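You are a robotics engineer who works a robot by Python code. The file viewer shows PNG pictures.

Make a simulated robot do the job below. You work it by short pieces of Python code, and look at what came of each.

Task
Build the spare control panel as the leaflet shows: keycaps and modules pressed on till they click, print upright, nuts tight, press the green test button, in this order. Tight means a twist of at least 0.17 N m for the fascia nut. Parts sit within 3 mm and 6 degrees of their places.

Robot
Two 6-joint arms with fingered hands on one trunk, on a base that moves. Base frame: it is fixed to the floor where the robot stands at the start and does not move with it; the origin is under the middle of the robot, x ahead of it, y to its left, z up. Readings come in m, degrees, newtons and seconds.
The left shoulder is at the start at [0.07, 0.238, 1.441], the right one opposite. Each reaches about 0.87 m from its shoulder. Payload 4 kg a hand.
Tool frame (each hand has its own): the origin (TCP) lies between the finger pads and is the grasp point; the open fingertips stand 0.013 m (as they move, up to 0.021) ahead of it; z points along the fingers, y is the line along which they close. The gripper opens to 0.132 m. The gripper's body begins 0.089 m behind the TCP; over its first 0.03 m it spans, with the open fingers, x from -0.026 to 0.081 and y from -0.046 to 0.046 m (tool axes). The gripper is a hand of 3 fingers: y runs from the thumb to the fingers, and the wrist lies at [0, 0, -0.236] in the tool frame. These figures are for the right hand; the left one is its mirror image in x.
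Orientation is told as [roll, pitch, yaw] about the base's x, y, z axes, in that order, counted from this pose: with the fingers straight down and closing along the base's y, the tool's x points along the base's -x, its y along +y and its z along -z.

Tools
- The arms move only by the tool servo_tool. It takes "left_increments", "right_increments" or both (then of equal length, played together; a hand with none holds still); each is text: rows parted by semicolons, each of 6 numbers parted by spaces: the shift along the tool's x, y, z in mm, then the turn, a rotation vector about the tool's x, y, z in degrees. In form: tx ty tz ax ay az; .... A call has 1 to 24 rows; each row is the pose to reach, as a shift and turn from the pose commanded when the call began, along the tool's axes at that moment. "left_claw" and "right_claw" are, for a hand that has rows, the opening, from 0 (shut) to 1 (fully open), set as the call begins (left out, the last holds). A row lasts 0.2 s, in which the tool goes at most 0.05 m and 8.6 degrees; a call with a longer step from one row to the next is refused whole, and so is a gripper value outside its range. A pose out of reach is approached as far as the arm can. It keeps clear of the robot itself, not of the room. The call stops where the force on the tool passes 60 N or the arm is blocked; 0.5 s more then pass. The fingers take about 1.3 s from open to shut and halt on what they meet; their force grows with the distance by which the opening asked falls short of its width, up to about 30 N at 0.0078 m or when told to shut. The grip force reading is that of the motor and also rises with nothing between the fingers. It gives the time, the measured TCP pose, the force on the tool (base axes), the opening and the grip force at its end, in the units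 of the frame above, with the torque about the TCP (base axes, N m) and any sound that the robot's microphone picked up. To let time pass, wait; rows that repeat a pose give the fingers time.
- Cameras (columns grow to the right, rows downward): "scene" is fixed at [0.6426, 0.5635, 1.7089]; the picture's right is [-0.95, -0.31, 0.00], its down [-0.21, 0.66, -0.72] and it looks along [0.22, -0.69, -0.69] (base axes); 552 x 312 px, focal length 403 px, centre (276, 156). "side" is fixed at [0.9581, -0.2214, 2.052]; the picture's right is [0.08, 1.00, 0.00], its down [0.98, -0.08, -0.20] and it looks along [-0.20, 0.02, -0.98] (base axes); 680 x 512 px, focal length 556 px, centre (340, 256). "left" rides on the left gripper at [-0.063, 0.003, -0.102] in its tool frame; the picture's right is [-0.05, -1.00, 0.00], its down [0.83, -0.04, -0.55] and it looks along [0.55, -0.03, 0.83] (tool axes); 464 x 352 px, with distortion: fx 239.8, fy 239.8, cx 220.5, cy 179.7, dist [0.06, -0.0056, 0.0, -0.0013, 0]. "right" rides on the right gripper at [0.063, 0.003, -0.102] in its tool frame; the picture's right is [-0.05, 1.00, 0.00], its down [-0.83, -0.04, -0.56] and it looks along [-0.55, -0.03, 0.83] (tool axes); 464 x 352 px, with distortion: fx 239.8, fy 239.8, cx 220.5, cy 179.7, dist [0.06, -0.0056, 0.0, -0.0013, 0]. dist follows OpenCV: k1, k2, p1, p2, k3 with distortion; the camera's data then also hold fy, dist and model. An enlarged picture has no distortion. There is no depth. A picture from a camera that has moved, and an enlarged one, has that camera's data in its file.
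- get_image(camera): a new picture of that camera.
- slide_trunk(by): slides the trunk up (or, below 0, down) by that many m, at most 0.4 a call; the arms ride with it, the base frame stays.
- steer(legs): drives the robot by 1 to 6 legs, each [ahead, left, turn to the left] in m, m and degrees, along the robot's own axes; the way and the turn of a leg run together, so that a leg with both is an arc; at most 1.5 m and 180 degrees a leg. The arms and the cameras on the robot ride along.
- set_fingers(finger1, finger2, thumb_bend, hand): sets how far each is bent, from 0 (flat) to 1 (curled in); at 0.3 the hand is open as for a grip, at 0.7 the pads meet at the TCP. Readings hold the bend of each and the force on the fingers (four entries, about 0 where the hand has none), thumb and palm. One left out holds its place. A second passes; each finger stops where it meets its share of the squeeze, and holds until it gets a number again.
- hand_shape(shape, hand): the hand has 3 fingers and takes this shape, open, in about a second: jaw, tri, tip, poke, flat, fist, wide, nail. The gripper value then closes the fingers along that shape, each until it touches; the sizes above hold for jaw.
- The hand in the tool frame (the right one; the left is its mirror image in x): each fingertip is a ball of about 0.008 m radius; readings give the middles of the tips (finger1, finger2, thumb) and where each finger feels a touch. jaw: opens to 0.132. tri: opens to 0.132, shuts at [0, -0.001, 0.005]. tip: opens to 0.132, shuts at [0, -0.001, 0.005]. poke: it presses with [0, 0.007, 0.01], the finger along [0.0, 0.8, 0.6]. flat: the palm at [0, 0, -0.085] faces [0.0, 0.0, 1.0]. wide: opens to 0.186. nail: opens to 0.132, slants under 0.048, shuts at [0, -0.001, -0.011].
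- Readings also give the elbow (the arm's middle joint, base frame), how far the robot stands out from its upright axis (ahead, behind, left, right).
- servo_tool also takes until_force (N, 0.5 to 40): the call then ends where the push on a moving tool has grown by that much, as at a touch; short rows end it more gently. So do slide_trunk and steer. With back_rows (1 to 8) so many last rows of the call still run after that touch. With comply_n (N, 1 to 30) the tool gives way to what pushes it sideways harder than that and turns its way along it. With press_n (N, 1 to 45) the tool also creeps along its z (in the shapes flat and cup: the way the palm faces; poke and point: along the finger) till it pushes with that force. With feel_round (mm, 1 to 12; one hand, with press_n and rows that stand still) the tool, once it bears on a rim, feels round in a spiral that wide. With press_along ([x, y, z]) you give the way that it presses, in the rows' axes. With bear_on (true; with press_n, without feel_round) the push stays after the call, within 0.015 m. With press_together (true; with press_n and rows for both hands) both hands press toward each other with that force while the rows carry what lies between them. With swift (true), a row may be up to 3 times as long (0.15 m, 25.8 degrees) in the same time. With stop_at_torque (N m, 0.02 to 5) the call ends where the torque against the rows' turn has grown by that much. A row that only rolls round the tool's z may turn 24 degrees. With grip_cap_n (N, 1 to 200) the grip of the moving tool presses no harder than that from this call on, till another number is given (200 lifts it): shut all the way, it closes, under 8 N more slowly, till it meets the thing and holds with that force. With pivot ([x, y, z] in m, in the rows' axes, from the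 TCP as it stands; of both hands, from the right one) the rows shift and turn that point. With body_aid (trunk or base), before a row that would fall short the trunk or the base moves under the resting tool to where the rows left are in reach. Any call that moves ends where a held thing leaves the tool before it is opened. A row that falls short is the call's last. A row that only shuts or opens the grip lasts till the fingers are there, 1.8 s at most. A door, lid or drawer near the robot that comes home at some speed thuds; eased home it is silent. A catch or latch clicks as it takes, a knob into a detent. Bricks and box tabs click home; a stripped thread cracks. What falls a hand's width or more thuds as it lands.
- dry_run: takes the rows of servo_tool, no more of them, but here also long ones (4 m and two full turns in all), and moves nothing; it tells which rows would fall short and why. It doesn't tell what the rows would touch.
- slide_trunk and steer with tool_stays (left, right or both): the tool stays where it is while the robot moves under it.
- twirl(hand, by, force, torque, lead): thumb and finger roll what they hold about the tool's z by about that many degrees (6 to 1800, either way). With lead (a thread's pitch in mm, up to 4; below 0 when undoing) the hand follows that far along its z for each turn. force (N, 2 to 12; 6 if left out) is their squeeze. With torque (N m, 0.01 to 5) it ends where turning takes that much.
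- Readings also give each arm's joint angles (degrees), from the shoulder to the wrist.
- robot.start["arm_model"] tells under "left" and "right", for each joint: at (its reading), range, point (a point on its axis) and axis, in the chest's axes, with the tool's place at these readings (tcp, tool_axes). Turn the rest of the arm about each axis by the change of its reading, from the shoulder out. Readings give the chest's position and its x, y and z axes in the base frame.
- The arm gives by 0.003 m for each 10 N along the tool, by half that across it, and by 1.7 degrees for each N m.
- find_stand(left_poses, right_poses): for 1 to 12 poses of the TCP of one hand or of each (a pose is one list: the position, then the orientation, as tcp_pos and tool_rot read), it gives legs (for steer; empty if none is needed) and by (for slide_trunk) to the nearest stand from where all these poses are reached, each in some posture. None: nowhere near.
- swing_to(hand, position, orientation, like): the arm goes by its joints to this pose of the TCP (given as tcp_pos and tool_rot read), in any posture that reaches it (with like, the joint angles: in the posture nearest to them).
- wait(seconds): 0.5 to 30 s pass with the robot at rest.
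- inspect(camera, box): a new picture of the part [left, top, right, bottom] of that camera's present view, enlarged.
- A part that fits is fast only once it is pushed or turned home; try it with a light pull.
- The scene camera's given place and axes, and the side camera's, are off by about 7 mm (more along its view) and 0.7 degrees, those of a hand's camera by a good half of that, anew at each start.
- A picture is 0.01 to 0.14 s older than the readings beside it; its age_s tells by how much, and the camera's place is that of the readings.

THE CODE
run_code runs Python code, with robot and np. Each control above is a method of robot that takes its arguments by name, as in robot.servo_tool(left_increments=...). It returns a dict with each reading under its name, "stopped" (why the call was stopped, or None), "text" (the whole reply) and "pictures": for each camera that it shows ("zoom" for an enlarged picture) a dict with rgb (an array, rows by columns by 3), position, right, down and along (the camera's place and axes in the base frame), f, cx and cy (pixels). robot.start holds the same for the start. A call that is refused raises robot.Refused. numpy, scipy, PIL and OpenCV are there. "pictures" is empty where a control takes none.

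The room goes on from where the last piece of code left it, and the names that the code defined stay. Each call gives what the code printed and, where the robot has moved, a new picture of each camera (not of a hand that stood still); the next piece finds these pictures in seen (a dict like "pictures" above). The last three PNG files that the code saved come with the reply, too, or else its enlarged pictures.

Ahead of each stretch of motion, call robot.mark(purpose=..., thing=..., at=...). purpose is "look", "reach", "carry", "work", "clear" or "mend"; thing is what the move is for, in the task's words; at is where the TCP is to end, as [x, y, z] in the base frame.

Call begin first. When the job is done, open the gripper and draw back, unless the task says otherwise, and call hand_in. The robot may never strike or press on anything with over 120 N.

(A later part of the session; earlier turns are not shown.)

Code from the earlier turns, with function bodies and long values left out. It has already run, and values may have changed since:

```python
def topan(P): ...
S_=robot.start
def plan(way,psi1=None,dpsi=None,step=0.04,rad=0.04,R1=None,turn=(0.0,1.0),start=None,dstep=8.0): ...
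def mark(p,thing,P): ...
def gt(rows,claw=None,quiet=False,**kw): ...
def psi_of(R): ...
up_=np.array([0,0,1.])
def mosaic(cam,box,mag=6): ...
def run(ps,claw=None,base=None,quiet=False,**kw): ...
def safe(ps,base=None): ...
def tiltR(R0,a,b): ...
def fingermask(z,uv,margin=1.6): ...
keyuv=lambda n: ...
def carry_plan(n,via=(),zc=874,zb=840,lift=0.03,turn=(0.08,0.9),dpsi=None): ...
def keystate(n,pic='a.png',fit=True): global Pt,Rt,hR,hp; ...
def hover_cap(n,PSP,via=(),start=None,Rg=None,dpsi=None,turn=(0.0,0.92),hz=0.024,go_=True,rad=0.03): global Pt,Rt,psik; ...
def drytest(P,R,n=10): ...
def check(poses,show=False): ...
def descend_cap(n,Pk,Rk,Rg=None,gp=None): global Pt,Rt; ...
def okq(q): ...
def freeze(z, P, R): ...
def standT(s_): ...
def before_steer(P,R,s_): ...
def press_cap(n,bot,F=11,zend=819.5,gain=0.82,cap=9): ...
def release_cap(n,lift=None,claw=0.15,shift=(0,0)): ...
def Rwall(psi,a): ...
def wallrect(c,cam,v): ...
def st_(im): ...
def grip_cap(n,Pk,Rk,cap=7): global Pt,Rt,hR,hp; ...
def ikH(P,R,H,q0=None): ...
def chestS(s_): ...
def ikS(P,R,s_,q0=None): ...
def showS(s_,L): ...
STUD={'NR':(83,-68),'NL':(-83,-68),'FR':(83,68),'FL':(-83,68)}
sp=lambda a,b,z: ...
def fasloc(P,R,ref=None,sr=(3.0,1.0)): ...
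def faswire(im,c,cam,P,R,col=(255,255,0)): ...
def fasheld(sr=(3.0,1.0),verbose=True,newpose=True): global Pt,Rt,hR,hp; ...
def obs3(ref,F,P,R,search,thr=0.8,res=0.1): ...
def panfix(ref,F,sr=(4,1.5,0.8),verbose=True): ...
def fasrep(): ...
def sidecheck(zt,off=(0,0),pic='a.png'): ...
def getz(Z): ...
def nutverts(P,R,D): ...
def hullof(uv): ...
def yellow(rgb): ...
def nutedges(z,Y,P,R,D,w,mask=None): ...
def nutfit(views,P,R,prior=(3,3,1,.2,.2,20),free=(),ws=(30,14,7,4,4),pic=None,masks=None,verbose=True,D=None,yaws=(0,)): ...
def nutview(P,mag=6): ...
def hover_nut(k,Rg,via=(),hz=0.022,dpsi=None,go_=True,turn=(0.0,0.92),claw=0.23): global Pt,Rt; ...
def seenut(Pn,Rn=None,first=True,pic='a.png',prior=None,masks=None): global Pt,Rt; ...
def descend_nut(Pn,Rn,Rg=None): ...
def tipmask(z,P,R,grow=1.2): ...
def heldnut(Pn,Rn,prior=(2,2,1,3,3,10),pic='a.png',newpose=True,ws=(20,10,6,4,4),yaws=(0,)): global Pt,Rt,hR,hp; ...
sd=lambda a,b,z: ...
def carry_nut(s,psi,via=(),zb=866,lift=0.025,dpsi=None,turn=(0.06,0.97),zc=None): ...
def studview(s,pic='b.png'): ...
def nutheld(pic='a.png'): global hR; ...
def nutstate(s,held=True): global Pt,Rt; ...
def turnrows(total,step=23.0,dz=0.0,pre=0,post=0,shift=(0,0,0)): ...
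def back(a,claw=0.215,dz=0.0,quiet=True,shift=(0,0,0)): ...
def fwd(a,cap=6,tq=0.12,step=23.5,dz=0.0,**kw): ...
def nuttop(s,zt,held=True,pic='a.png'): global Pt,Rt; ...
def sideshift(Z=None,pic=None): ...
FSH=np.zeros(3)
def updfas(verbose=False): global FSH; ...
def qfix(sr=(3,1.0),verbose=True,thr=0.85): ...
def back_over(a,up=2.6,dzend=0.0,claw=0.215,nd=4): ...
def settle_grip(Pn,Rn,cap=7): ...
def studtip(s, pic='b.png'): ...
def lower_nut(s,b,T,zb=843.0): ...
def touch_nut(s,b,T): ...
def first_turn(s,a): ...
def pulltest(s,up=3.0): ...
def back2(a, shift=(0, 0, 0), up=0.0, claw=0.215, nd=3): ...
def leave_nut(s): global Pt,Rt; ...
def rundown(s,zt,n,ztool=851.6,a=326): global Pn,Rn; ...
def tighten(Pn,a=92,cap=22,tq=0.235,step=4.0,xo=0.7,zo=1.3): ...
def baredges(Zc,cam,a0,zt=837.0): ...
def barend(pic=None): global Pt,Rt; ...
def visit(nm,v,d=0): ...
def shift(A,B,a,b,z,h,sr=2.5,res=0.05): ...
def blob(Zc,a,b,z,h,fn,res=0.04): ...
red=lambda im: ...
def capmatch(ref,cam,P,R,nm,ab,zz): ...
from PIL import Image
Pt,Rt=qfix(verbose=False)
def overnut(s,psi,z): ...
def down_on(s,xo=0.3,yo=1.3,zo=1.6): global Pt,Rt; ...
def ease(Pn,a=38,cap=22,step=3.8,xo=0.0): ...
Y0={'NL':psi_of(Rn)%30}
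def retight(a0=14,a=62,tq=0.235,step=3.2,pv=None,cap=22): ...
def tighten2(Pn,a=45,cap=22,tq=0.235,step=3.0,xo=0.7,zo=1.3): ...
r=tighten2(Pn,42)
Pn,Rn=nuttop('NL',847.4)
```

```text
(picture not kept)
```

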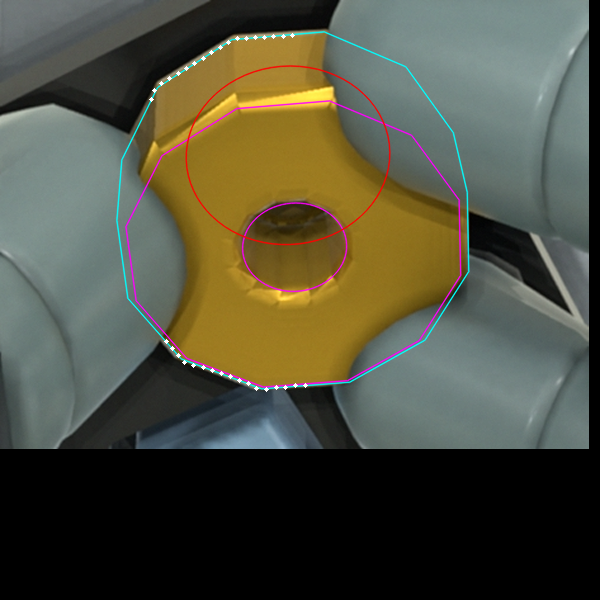

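```python
def tonut(s,psi,zt=874.0,zo=864.0,via=None,go=True):
    Pg,Rg=overnut(s,psi,zo)
    P0=Pt+up_*0.007; P1=Pt.copy(); P1[2]=zt/1000; P2=Pg.copy(); P2[2]=zt/1000
    ps=[(Pt,Rt),(Pt+up_*0.001,Rt),(P0,Rt)]+plan([P1]+(via or [])+[P2,Pg],R1=Rg,dpsi=psi-psi_of(Rt),start=(P0,Rt),rad=0.008,turn=(0.1,0.93),step=0.035)
    for P,R in ps: print(np.round(topan(P)*1000,1),round(psi_of(R),1))
    ok=safe(ps); print(ok); return ps,Pg,ok
ps,Pg,ok=tonut('NR',50)
```

```text
[-80.6 -68.9 848.5] -25.9
[-80.6 -68.9 849.5] -25.9
[-80.6 -68.9 855.5] -25.9
[-78.8 -68.9 871.7] -25.9
[-62.8 -68.8 874. ] -18.8
[-47.4 -68.6 874. ] -11.3
[-31.9 -68.5 874. ] -3.7
[-16.5 -68.3 874. ] 3.9
[ -1.1 -68.2 874. ] 11.4
[ 14.4 -68.  874. ] 19.0
[ 29.8 -67.9 874. ] 26.5
[ 45.3 -67.7 874. ] 34.1
[ 60.7 -67.6 874. ] 41.6
[ 76.1 -67.4 874. ] 49.2
[ 83.7 -67.4 864. ] 50.0
rows 15 ik err 0.0001 qmin [-44.  -3.   0. 105.  -3. -95. -59.] qmax [-14.  10.   0. 127.   7. -81.  10.] qend [-44.  10.   0. 125.   7. -81. -59.]
True
at 681 s; pictures: scene, side
```

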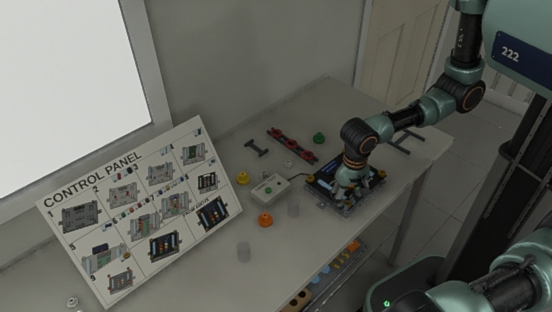

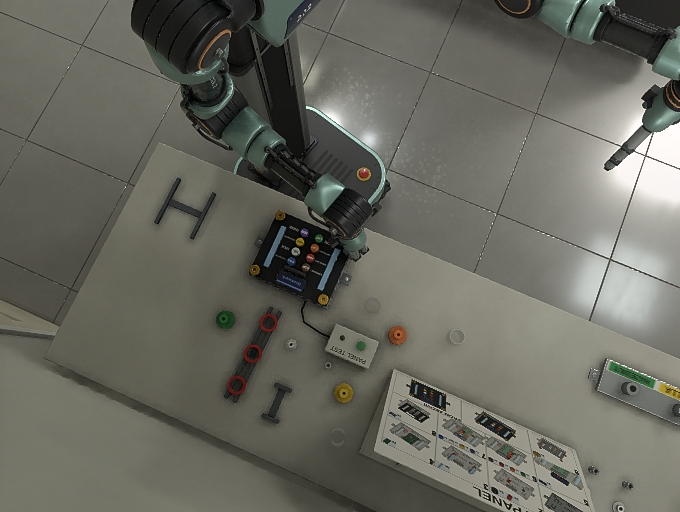

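```python
mark('mend','fascia nut',Pg)
r=run(ps,claw=0.215,grip_cap_n=7); print(r.get('heard'))
Pn,Rn=nuttop('NR',847.5)
print(np.round(topan(Pt)*1000,1),psi_of(Rt))
Z=mosaic('side',[240,200,365,320],6); print(baredges(Z,'side',-66))
```

```text
t 685.0 stop None | pan [ 84.9 -68.2 864. ] rpy [0.2, -0.2] psi 49.2 F [0.4, -1.0, -0.1] T [-0.01, -0.01, -0.01] w 0.0277 gf 0.1 q [-44.9, 9.8, 0.0, 126.0, 7.0, -80.3, -58.7] H 1.4274
   extra {"right joints allow a turn about the tool's z of": [230.0, -110.0]}
None
nut top z 847.82 off [0.1  0.05] yaw 26.2 | tool z 864.34 nut in tool [-0.31  0.51 16.53] n 32
[ 83.6 -68.1 864.3] 49.30699132325063
([[-5.8, 5.7], [-5.8, 5.8]], np.float64(49.5), np.float64(-49.8))
at 685 s; pictures: scene, right, side, z.png, a.png
```

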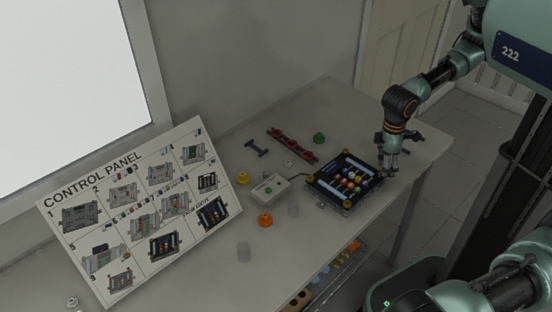

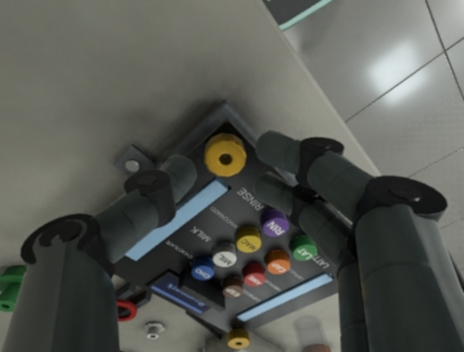

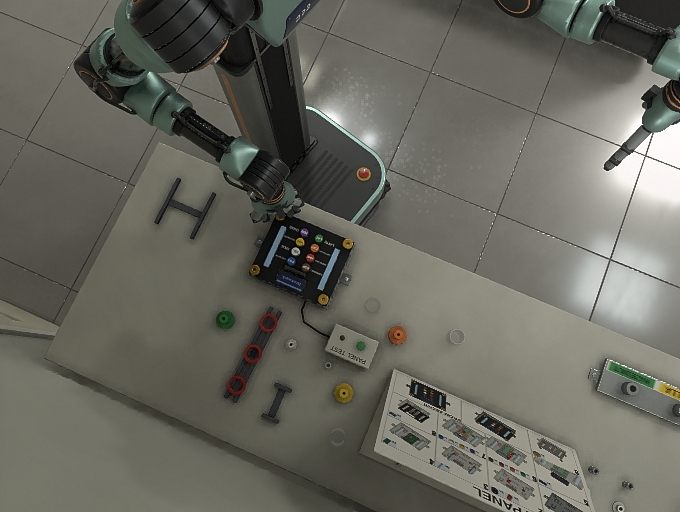

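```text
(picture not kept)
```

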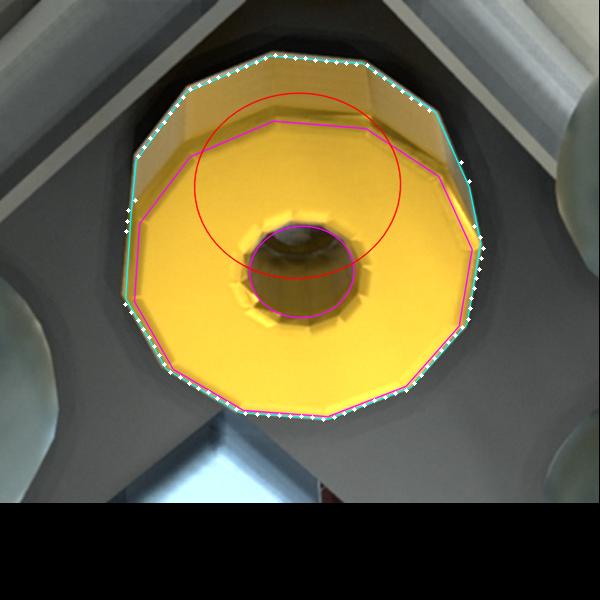

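```python
Pn,Rn=down_on('NR',xo=0.2,zo=1.7)
Y0['NR']=psi_of(Rn)%30
print(np.round(topan(Pt)*1000,1),psi_of(Rt))
```

```text
t 686.1 stop None | pan [ 85.2 -67.8 848.3] rpy [0.1, -0.2] psi 49.2 F [-0.1, 1.4, -0.1] T [-0.01, -0.03, 0.01] w 0.0277 gf 0.1 q [-44.0, 9.2, 0.0, 122.8, 6.7, -78.3, -59.4] H 1.4274
   extra {"right joints allow a turn about the tool's z of": [230.0, -110.0]}
None [0.0, 0.1, 0.1, 0.0, 0.0, 0.0]
nut top z 847.90 off [0.17 0.1 ] yaw 25.9 | tool z 849.50 nut in tool [0.12 0.59 1.61] n 31
[ 83.3 -67.7 849.5] 49.216520387100985
at 686 s; pictures: scene, right, side, z.png, a.png
```

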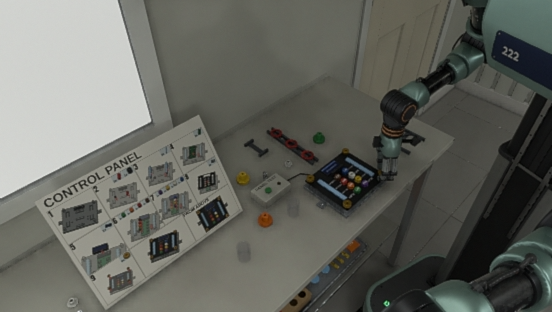

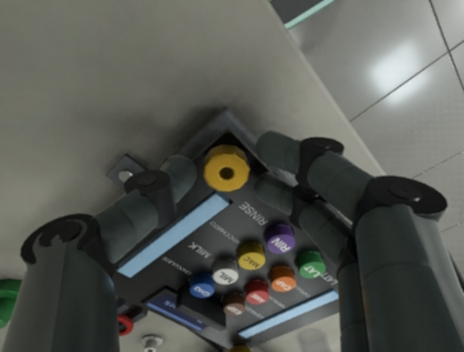

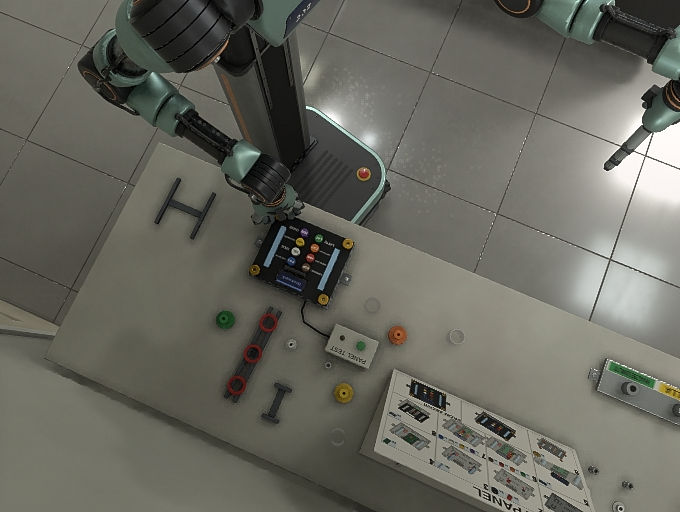

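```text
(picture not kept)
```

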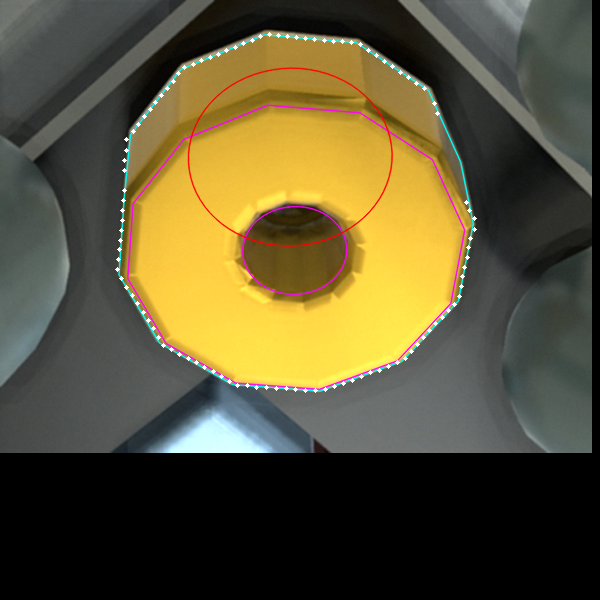

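```python
mark('mend','fascia nut',Pt)
r=ease(Pn,31)
r=gt([(0,0,0)],claw=0.215,quiet=True); print(r.get('heard'),r['right_grip_width'],r['right_finger forces'])
Pn,Rn=nuttop('NR',847.6)
print(np.round(topan(Pt)*1000,1),psi_of(Rt),'was',Y0)
```

```text
ease t 688.6 turned -31.0 F [7.7, 1.2, -0.6] T [-0.03, -0.02, -0.06] w 0.0088 gf 21.9 [11.8, 17.0, 0.1, 0.0, 18.7, 0.1] [[0.0117, 0.0108, 0.0039], [-0.0119, 0.0074, 0.0025], [-0.0003, -0.0109, 0.0023]] None None
None 0.0285 [0.0, 0.1, 0.0, 0.0, 0.2, 0.0]
nut top z 847.53 off [0.08 0.18] yaw 11.4 | tool z 847.88 nut in tool [1.49 3.1  0.35] n 22
[ 82.  -64.9 847.9] 80.47742376336146 was {'NL': np.float64(19.93926799907743), 'NR': np.float64(25.85280567157315)}
at 691 s; pictures: scene, right, side, z.png, a.png
```

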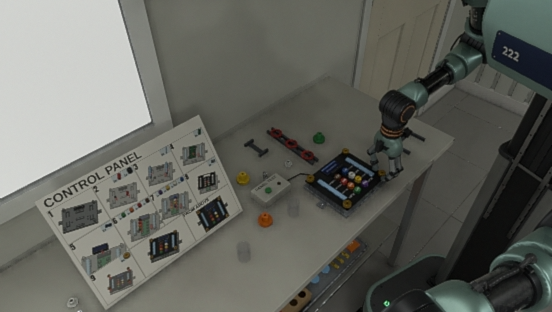

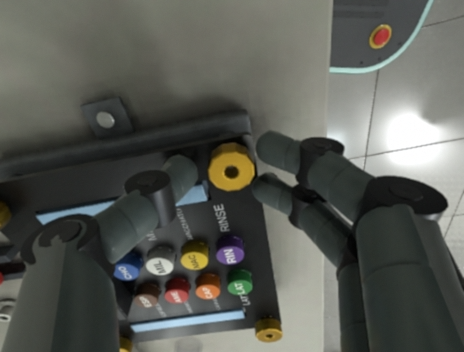

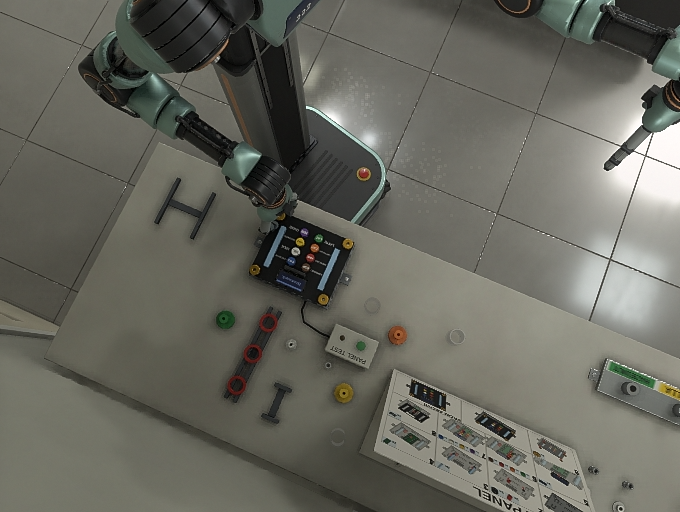

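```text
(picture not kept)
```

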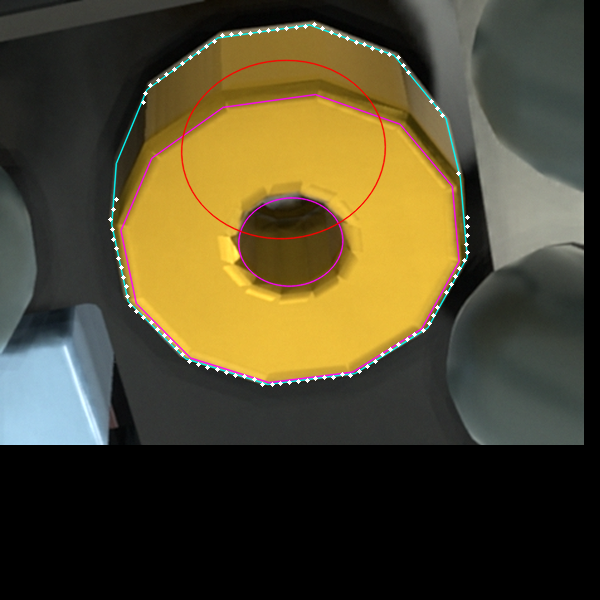

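```python
def tighten3(Pn,a=60,cap=22,tq=0.235,step=3.0,xo=0.7,zo=1.3):
    e=Rt.T@(Pn-Pt)*1000; sh=(float(np.clip(e[0]-xo,-2,2)),float(np.clip((e[1]-1.3)*0.85,-2,2)),float(np.clip(e[2]-zo,-1.0,0.8))); pv=[(e[0]-sh[0])/1000,(e[1]-sh[1])/1000,0.0]
    n=min(23,int(round(a/step))); rows=[(*sh,0,0,0)]+[(*sh,0,0,a*(i+1)/n) for i in range(n)]
    q0=S_['right_joint angles'][6]; r=gt(rows,pivot=[float(x) for x in pv],stop_at_torque=tq,quiet=True,claw=0,grip_cap_n=cap)
    print('tight t %.1f turned %.1f F'%(r['t'],r['right_joint angles'][6]-q0),r['right_ft_force'],'T',r['right_wrist_torque'],'w',r['right_grip_width'],'gf',r['right_finger_force'],r['right_finger forces'],r['right_fingertips'],r.get('heard'),r['stopped']); return r
r=tighten3(Pn,57)
Pn,Rn=nuttop('NR',847.6)
print(np.round(topan(Pt)*1000,1),psi_of(Rt),'was',Y0)
```

```text
tight t 696.9 turned 56.3 F [-8.4, 0.7, 0.9] T [0.02, 0.03, 0.24] w 0.0111 gf 21.9 [7.9, 16.5, 0.0, 0.0, 17.3, 0.0] [[0.012, 0.0019, 0.0031], [-0.0118, 0.0163, 0.0062], [0.0004, -0.0147, 0.0036]] None None
nut top z 847.98 off [0.01 0.02] yaw 11.5 | tool z 850.52 nut in tool [-4.43  2.67  2.52] n 16
[ 87.1 -71.3 850.5] 24.024493042776214 was {'NL': np.float64(19.93926799907743), 'NR': np.float64(25.85280567157315)}
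at 697 s; pictures: scene, right, side, z.png, a.png
```

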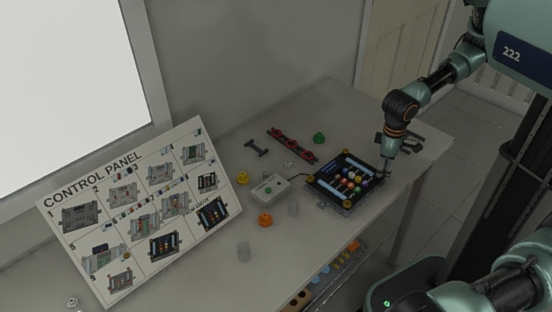

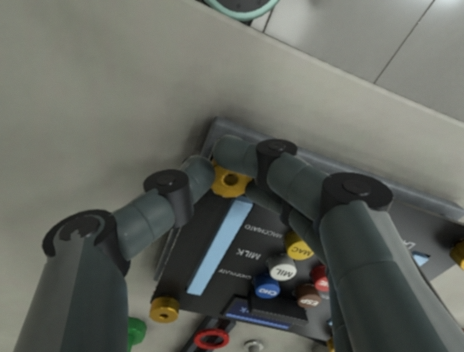

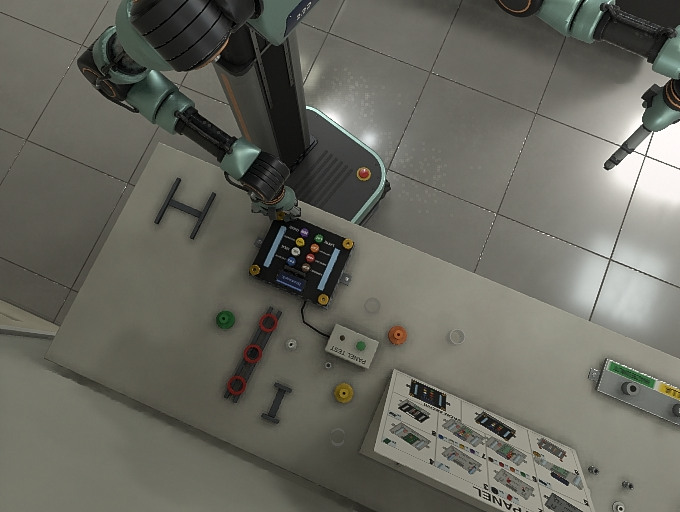

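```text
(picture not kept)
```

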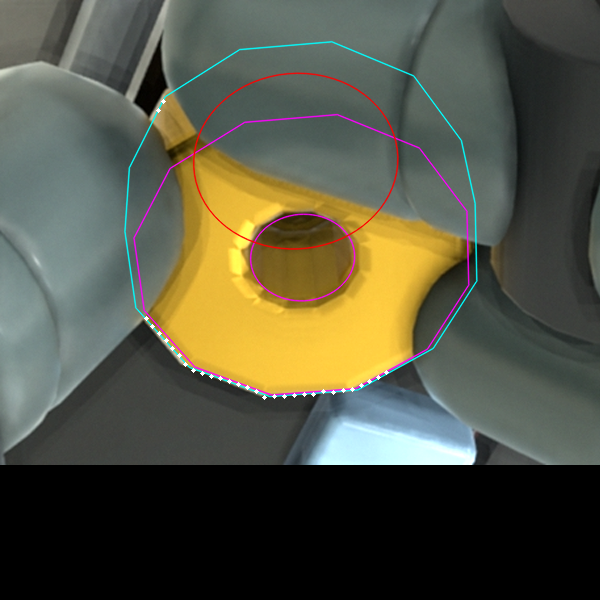

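```python
print(S_['right_tcp_pos'],np.round(topan(S_['right_tcp_pos'])*1000,1))
r=back2(30,shift=(-1.5,0,0.5)); print(r.get('heard'),r['right_finger forces'],np.round(topan(S_['right_tcp_pos'])*1000,1))
Pn,Rn=nuttop('NR',847.6)
print(np.round(topan(Pt)*1000,1),psi_of(Rt))
```

```text
[0.5976, -0.3277, 0.8513] [ 89.1 -70.7 851.3]
back  z 849.6 q7 -64 F [0.5, 0.1, -0.2] None
None [0.0, 0.0, 0.1, 0.1, 0.0, 0.0] [ 87.2 -66.9 849.6]
nut top z 847.77 off [0.17 0.18] yaw 10.4 | tool z 850.15 nut in tool [-1.17  2.3   2.38] n 31
[ 85.3 -67.  850.2] 53.85084308856182
at 700 s; pictures: scene, right, side, z.png, a.png
```

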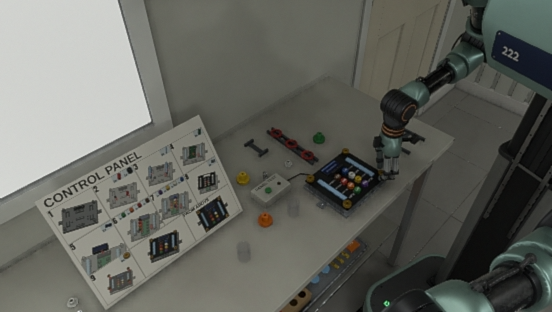

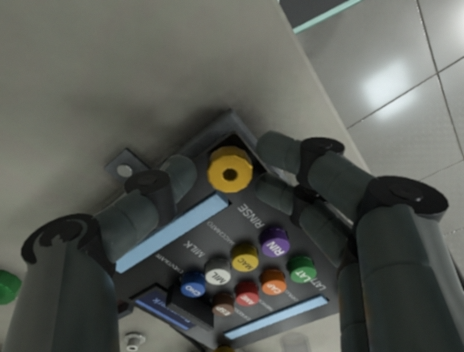

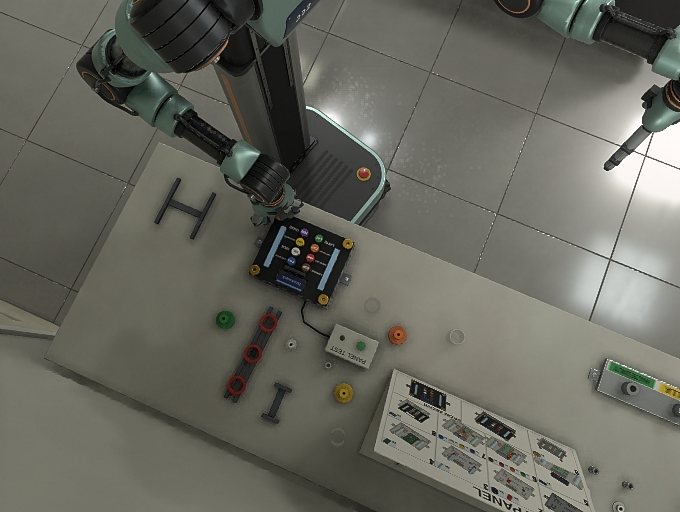

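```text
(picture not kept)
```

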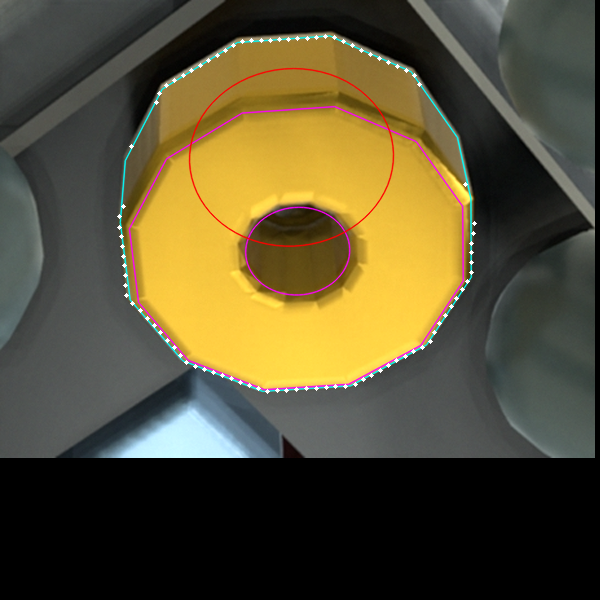

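```python
def tighten4(Pn,a=36,cap=22,tq=0.235,step=3.0,xo=0.7,zo=1.3,ff=(0,0,0)):
    e=Rt.T@(Pn-Pt)*1000; sh=np.array([np.clip(e[0]-xo,-2,2),np.clip((e[1]-1.3)*0.85,-2,2),np.clip(e[2]-zo,-1.0,1.1)]); pv=[(e[0]-sh[0])/1000,(e[1]-sh[1])/1000,0.0]
    n=min(23,int(round(a/step))); rows=[(*sh,0,0,0)]+[(*(sh+np.array(ff)*a*(i+1)/n),0,0,a*(i+1)/n) for i in range(n)]
    q0=S_['right_joint angles'][6]; r=gt(rows,pivot=[float(x) for x in pv],stop_at_torque=tq,quiet=True,claw=0,grip_cap_n=cap)
    print('tight t %.1f turned %.1f F'%(r['t'],r['right_joint angles'][6]-q0),r['right_ft_force'],'T',r['right_wrist_torque'],'w',r['right_grip_width'],'gf',r['right_finger_force'],r['right_finger forces'],r['right_fingertips'],r.get('heard'),r['stopped'],np.round(topan(r['right_tcp_pos'])*1000,1)); return r
r=tighten4(Pn,36,ff=(-0.03,0,0.015))
Pn,Rn=nuttop('NR',847.6)
print(np.round(topan(Pt)*1000,1),psi_of(Rt))
```

```text
tight t 703.3 turned 25.0 F [-1.0, -12.0, 0.2] T [0.05, -0.05, 0.13] w 0.0002 gf 21.6 [22.4, 3.4, 0.1, 0.0, 15.5, 0.0] [[0.0126, 0.001, 0.0015], [-0.0115, -0.0075, -0.0029], [0.0002, -0.0023, 0.0001]] None stopped in row 11 (right hand): the torque grew by the amount asked; the commanded pose is now the measured one [ 96.4 -63.7 844.6]
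Traceback (most recent call last):
  File "code314", line 7, in <module>
    Pn,Rn=nuttop('NR',847.6)
          ~~~~~~^^^^^^^^^^^^
  File "code241", line 13, in nuttop
    P,R,_=nutfit([z],P0,Rpsi(0),prior=(0.08,0.08,2,0.1,0.1,20),pic=pic,masks=[tipmask(z,Pt,Rt)],ws=(16,8,5,4),yaws=(0,10,20),verbose=False)
          ~~~~~~^^^^^^^^^^^^^^^^^^^^^^^^^^^^^^^^^^^^^^^^^^^^^^^^^^^^^^^^^^^^^^^^^^^^^^^^^^^^^^^^^^^^^^^^^^^^^^^^^^^^^^^^^^^^^^^^^^^^^^^^^^^
  File "code231", line 44, in nutfit
    so=least_squares(f,x,loss='cauchy',f_scale=max(1.5,w/3),diff_step=None,x_scale=1.0,max_nfev=25); x=so.x
  File "code231", line 43, in f
    return np.r_[np.concatenate(rs),x/PR]
                 ~~~~~~~~~~~~~~^^^^
ValueError: need at least one array to concatenate
at 703 s; pictures: scene, right, side, z.png
```

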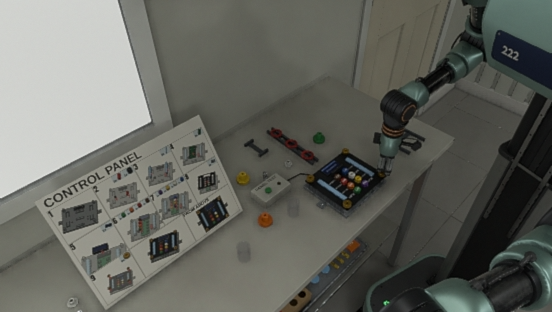

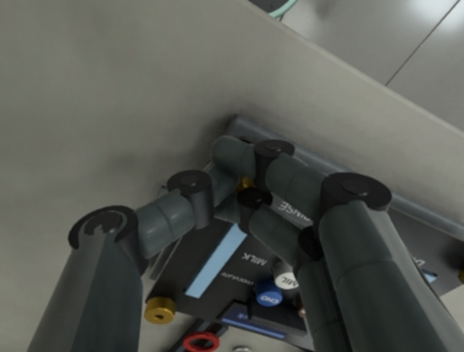

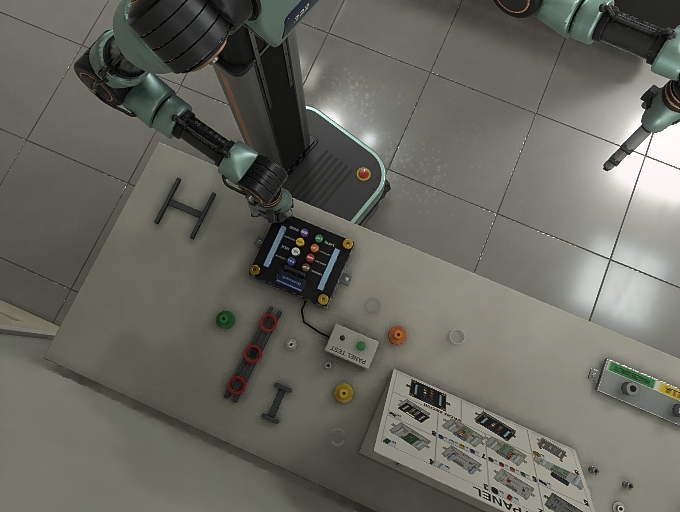

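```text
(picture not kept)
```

```python
print({k:v for k,v in S_.items() if k.startswith('right') or k in('heard',)})
r=robot.inspect(camera='right',box=[160,110,330,240]); Image.fromarray(r['pictures']['zoom']['rgb']).save('a.png')
r=robot.inspect(camera='scene',box=[360,140,420,200]); Image.fromarray(r['pictures']['zoom']['rgb']).save('b.png')
Z=mosaic('side',[240,200,365,320],6); print(baredges(Z,'side',66),baredges(Z,'side',-66))
o,_=sideshift(Z,pic='c.png')
print(np.round(topan(Pt)*1000,1),psi_of(Rt), np.round(Rt.T@(sd(*STUD['NR'],847.6)-Pt)*1000,1))
```

```text
{'right_tcp_pos': [0.6004, -0.3374, 0.8446], 'right_tool_rot': [-1.0, 0.5, 1.2], 'right_ft_force': [-1.0, -12.0, 0.2], 'right_wrist_torque': [0.05, -0.05, 0.13], 'right_grip_width': 0.0002, 'right_finger_force': 21.6, 'right_shape': 'tip', 'right_bend': [0.73, 0.78, 0.74], 'right_finger forces': [22.4, 3.4, 0.1, 0.0, 15.5, 0.0], 'right_fingertips': [[0.0126, 0.001, 0.0015], [-0.0115, -0.0075, -0.0029], [0.0002, -0.0023, 0.0001]], 'right_touch': [[0.0079, 0.0099, 0.0034], [-0.0074, 0.0003, -0.0023], [0.0, -0.0002, 0.0003]], 'right_joint angles': [-44.4, 10.0, 0.0, 122.2, 6.9, -78.6, -38.8], 'right_elbow': [0.4139, -0.5693, 1.1809], "right joints allow a turn about the tool's z of": [210.0, -130.0]}
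([[-6.1, 5.4], [-5.7, 5.7]], np.float64(49.7), np.float64(-49.6)) ([[-5.8, 5.7], [-5.8, 5.8]], np.float64(49.5), np.float64(-49.8))
fascia 24 [0.56 0.33] spread [0.27 0.36]
caps 8 [ 0. -0.] spread [0.01 0.01]
disp 4 [-0.    0.01] spread [0.01 0.01]
barR 2 [-0.07  0.03] spread [0.22 0.06]
barL 2 [0.02 0.04] spread [0.05 0.05]
[ 94.5 -64.2 845.5] 29.07732523443059 [-2.  12.2 -2.4]
at 703 s; pictures: a.png, b.png, c.png
```

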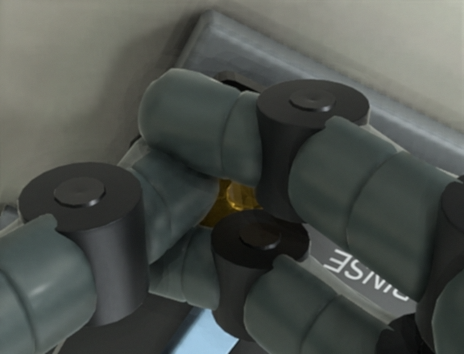

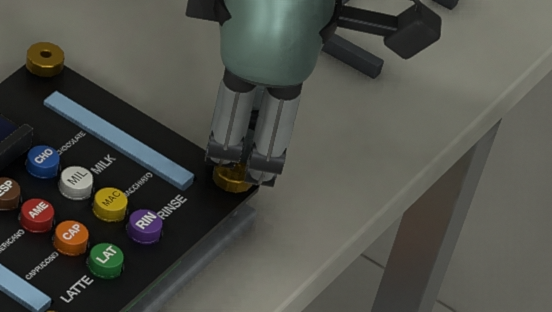

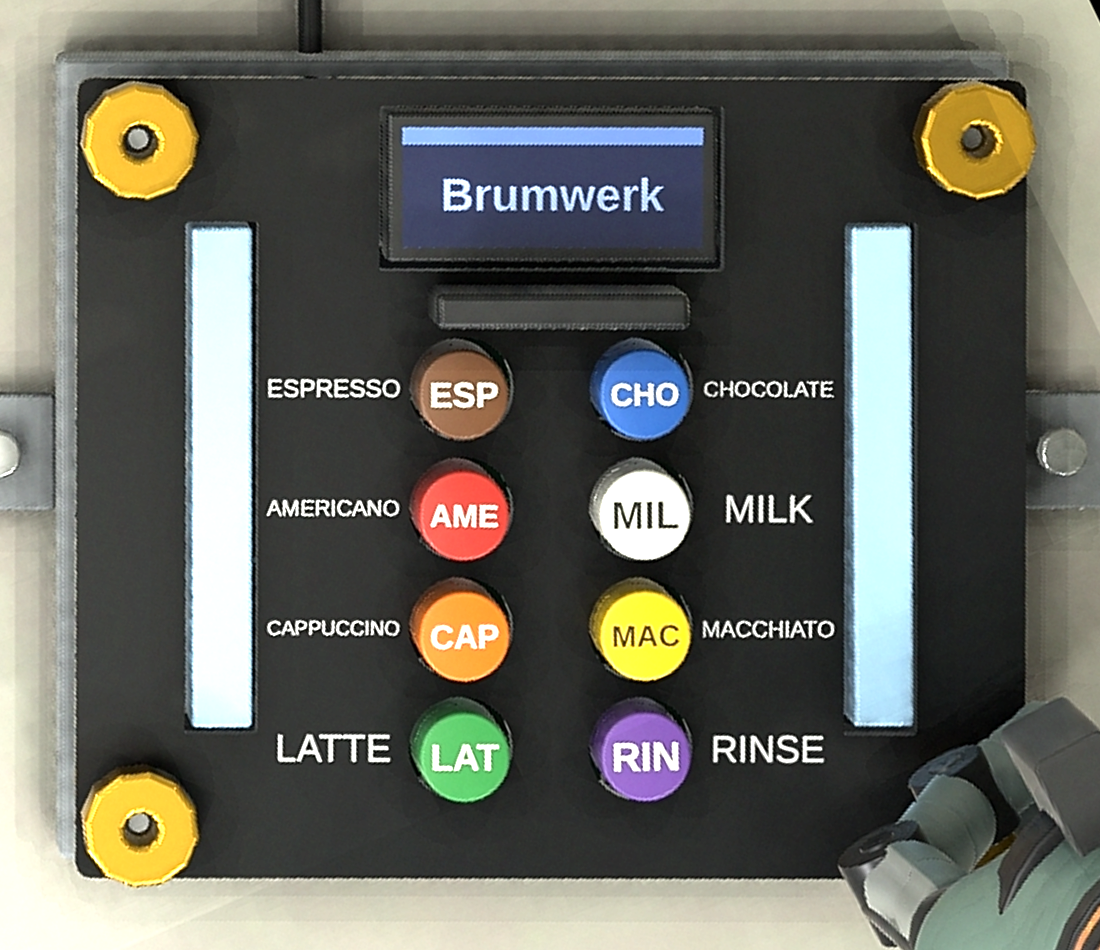

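```python
print(FSH)
mark('mend','fascia nut',Pt+up_*0.02)
r=gt([(0,0,0),(0,0,0),(0,0,-2),(0,0,-5),(0,0,-9),(0,0,-14),(0,0,-20)],claw=0.0,grip_cap_n=3,until_force=15)
print(r.get('heard'),r['right_finger forces'],r['right_fingertips'])
Pt,Rt=qfix(verbose=False); print(np.round(topan(Pt)*1000,1),psi_of(Rt), np.round(Rt.T@(sd(*STUD['NR'],847.6)-Pt)*1000,1))
```

```text
[ 0.6023  0.3207 -0.1671]
t 705.2 stop None | pan [ 91.3 -65.2 865.5] rpy [-0.5, 0.3] psi 28.8 F [-0.1, 0.6, 0.3] T [-0.03, 0.01, -0.01] w 0.0002 gf 2.9 q [-45.0, 10.9, 0.0, 126.2, 7.6, -81.3, -37.6] H 1.4257
   extra {"right joints allow a turn about the tool's z of": [210.0, -130.0]}
None [0.0, 0.0, 0.0, 0.1, 0.1, 0.0] [[0.0126, 0.0045, 0.0038], [-0.012, -0.0003, 0.0033], [-0.0003, -0.0031, 0.0028]]
[ 88.5 -66.  865.9] 28.909396695235813 [-0.8  6.4 18.2]
at 708 s; pictures: scene, right, side, z.png
```

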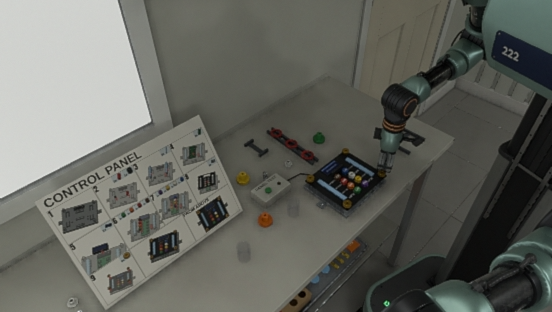

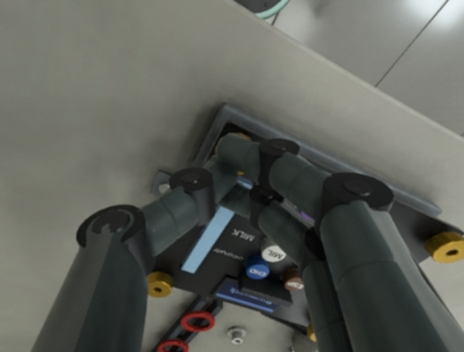

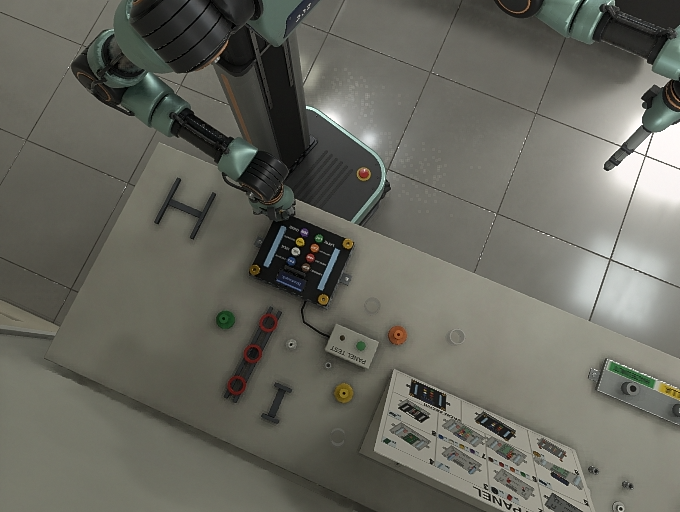

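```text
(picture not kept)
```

```python
Pg,Rg=overnut('NR',62,865.0)
ps=plan([Pg],R1=Rg,dpsi=62-psi_of(Rt),start=(Pt,Rt))
print(len(ps),safe(ps)); mark('mend','fascia nut',Pg)
r=run(ps,claw=0.215,grip_cap_n=7); print(r.get('heard'))
Pn,Rn=nuttop('NR',847.6)
print(np.round(topan(Pt)*1000,1),psi_of(Rt))
```

```text
rows 6 ik err 0.0001 qmin [-44.  10.   0. 126.   7. -82. -71.] qmax [-44.  11.   0. 126.   7. -81. -41.] qend [-44.  10.   0. 126.   7. -81. -71.]
6 True
t 711.1 stop None | pan [ 83.9 -68.6 867.2] rpy [0.1, -0.3] psi 62.2 F [0.1, -0.2, -0.2] T [0.03, -0.02, -0.03] w 0.0279 gf 0.0 q [-45.0, 10.1, 0.0, 126.4, 7.2, -80.6, -71.4] H 1.4257
   extra {"right joints allow a turn about the tool's z of": [240.0, -100.0]}
None
nut top z 847.73 off [0.08 0.11] yaw 15.4 | tool z 866.70 nut in tool [ 0.13  0.44 18.98] n 32
[ 83.1 -67.8 866.7] 62.234029661397244
at 711 s; pictures: scene, right, side, z.png, a.png
```

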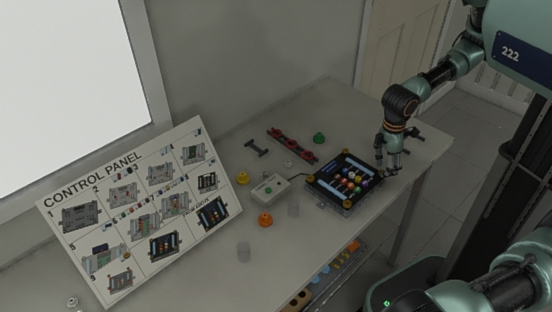

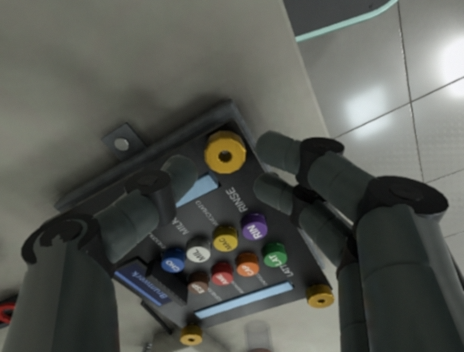

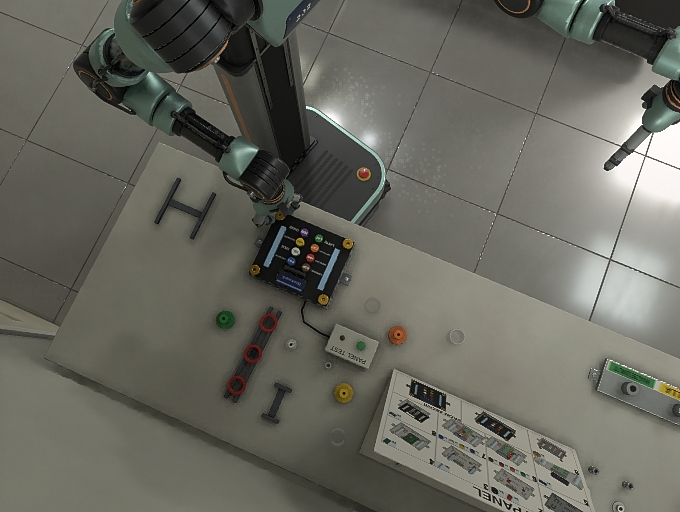

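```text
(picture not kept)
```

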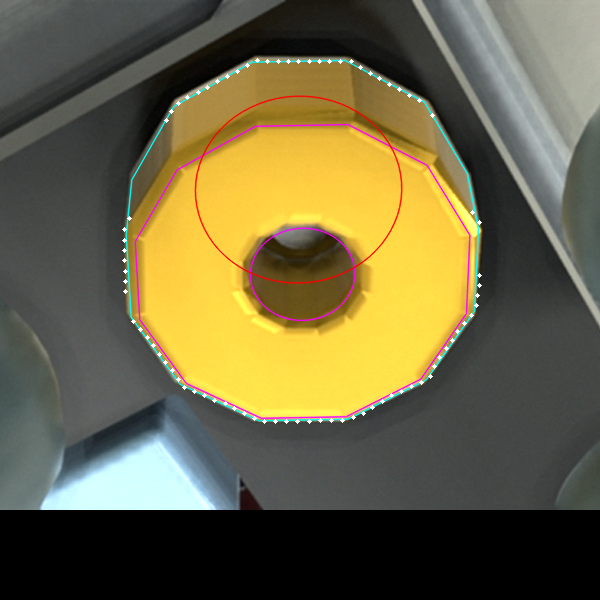

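```python
Pn,Rn=down_on('NR',xo=0.8,yo=1.6,zo=0.9)
print(np.round(topan(Pt)*1000,1),psi_of(Rt))
```

```text
t 712.3 stop None | pan [ 85.5 -67.1 848.5] rpy [0.1, -0.3] psi 62.1 F [-1.6, -1.2, 3.6] T [0.02, -0.01, 0.03] w 0.0282 gf 0.0 q [-43.9, 9.4, 0.0, 122.6, 6.9, -78.0, -72.2] H 1.4258
   extra {"right joints allow a turn about the tool's z of": [240.0, -100.0]}
None [0.0, 0.2, 0.1, 0.1, 0.0, 0.0]
nut top z 847.74 off [0.13 0.12] yaw 14.7 | tool z 848.36 nut in tool [0.44 1.32 0.62] n 30
[ 83.2 -66.9 848.4] 62.15912173756186
at 712 s; pictures: scene, right, side, z.png, a.png
```

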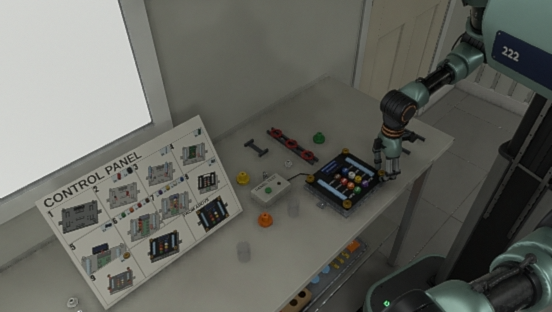

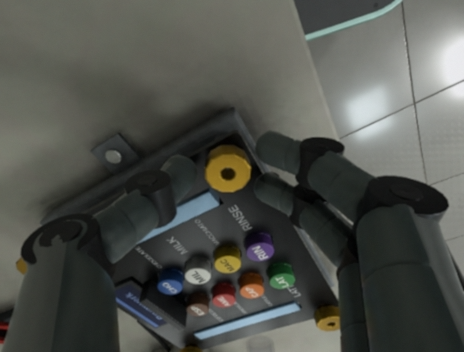

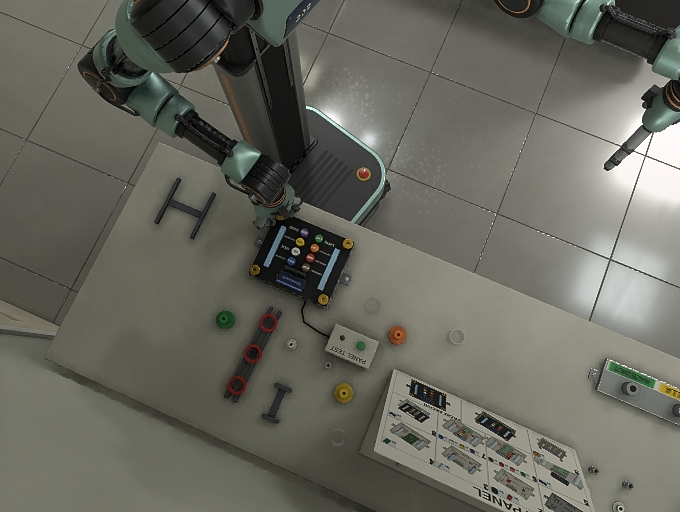

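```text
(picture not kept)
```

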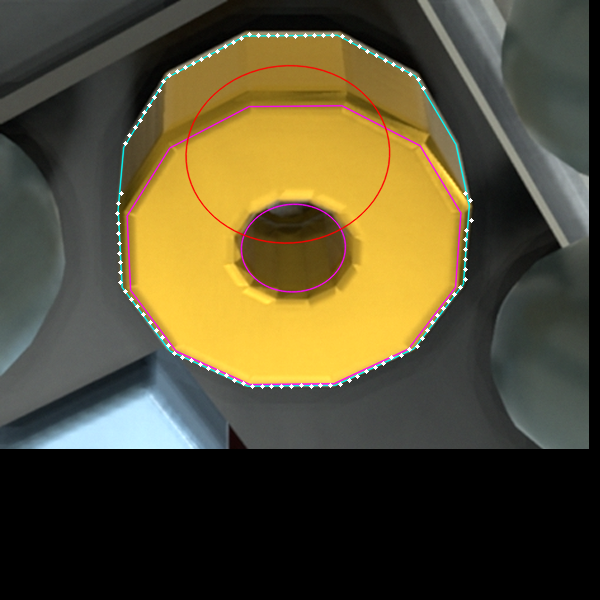

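```python
def grip(cap=20):
    r=gt([(0,0,0)],claw=0,grip_cap_n=cap,quiet=True)
    print('grip F',r['right_ft_force'],'T',r['right_wrist_torque'],'w',r['right_grip_width'],r['right_finger forces'],r['right_fingertips'],r.get('right_touch'),np.round(topan(r['right_tcp_pos'])*1000,1)); return r
def twist(a,pv,tq=0.235,step=3.0,ff=(0,0,0)):
    n=min(24,int(round(abs(a)/step))); rows=[(*(np.array(ff)*abs(a)*(i+1)/n),0,0,a*(i+1)/n) for i in range(n)]
    q0=S_['right_joint angles'][6]; r=gt(rows,pivot=[float(x) for x in pv],stop_at_torque=tq,quiet=True)
    print('twist t %.1f turned %.1f F'%(r['t'],r['right_joint angles'][6]-q0),r['right_ft_force'],'T',r['right_wrist_torque'],'w',r['right_grip_width'],'gf',r['right_finger_force'],r['right_finger forces'],r['right_fingertips'],r.get('heard'),r['stopped'],np.round(topan(r['right_tcp_pos'])*1000,1)); return r
r=grip(20)
ft=np.array(r['right_fingertips'])*1000
if abs(ft[0,1]-ft[1,1])<2.5 and r['right_grip_width']>0.009:
    r=twist(27,[0.0004,0.0015,0])
Pn,Rn=nuttop('NR',847.6)
print(np.round(topan(Pt)*1000,1),psi_of(Rt))
```

```text
grip F [1.2, 0.4, 7.7] T [-0.07, -0.07, 0.03] w 0.0131 [0.0, 0.0, 0.0, 0.0, 0.0, 0.0] [[0.0123, 0.0153, 0.0047], [-0.0122, 0.0137, 0.0062], [0.0002, -0.0159, 0.0037]] None [ 83.4 -65.4 849.1]
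twist t 715.6 turned 27.2 F [-0.9, -8.2, 2.6] T [-0.05, -0.06, 0.03] w 0.003 gf 20.1 [10.5, 7.8, 0.1, 0.0, 13.9, 0.0] [[0.0117, 0.0082, 0.0038], [-0.0118, -0.0099, -0.0037], [0.0001, -0.0072, 0.0015]] None None [ 91.5 -67.5 846.8]
nut top z 848.02 off [0.02 0.07] yaw 1.1 | tool z 846.58 nut in tool [-1.45  6.3  -1.49] n 12
[ 88.9 -65.9 846.6] 35.0056807619475
at 716 s; pictures: scene, right, side, z.png, a.png
```

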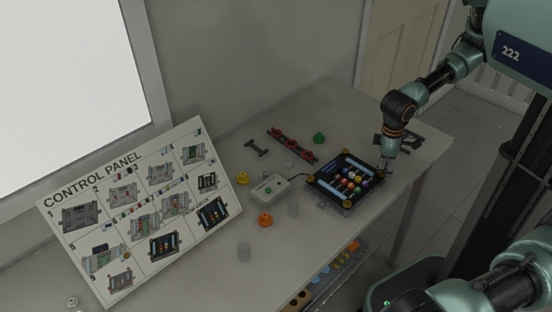

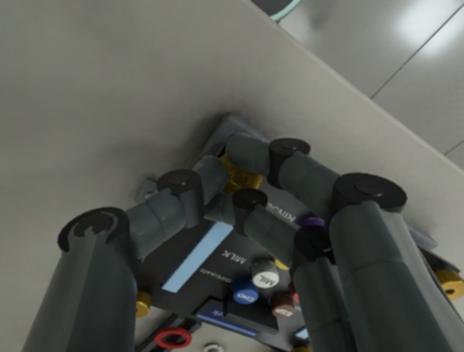

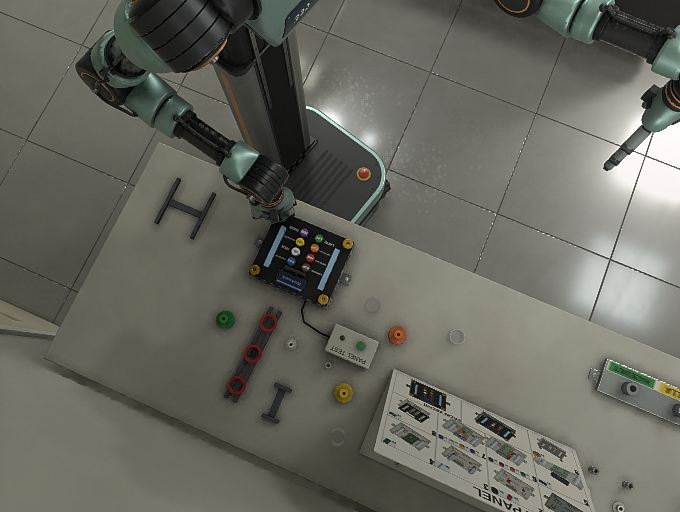

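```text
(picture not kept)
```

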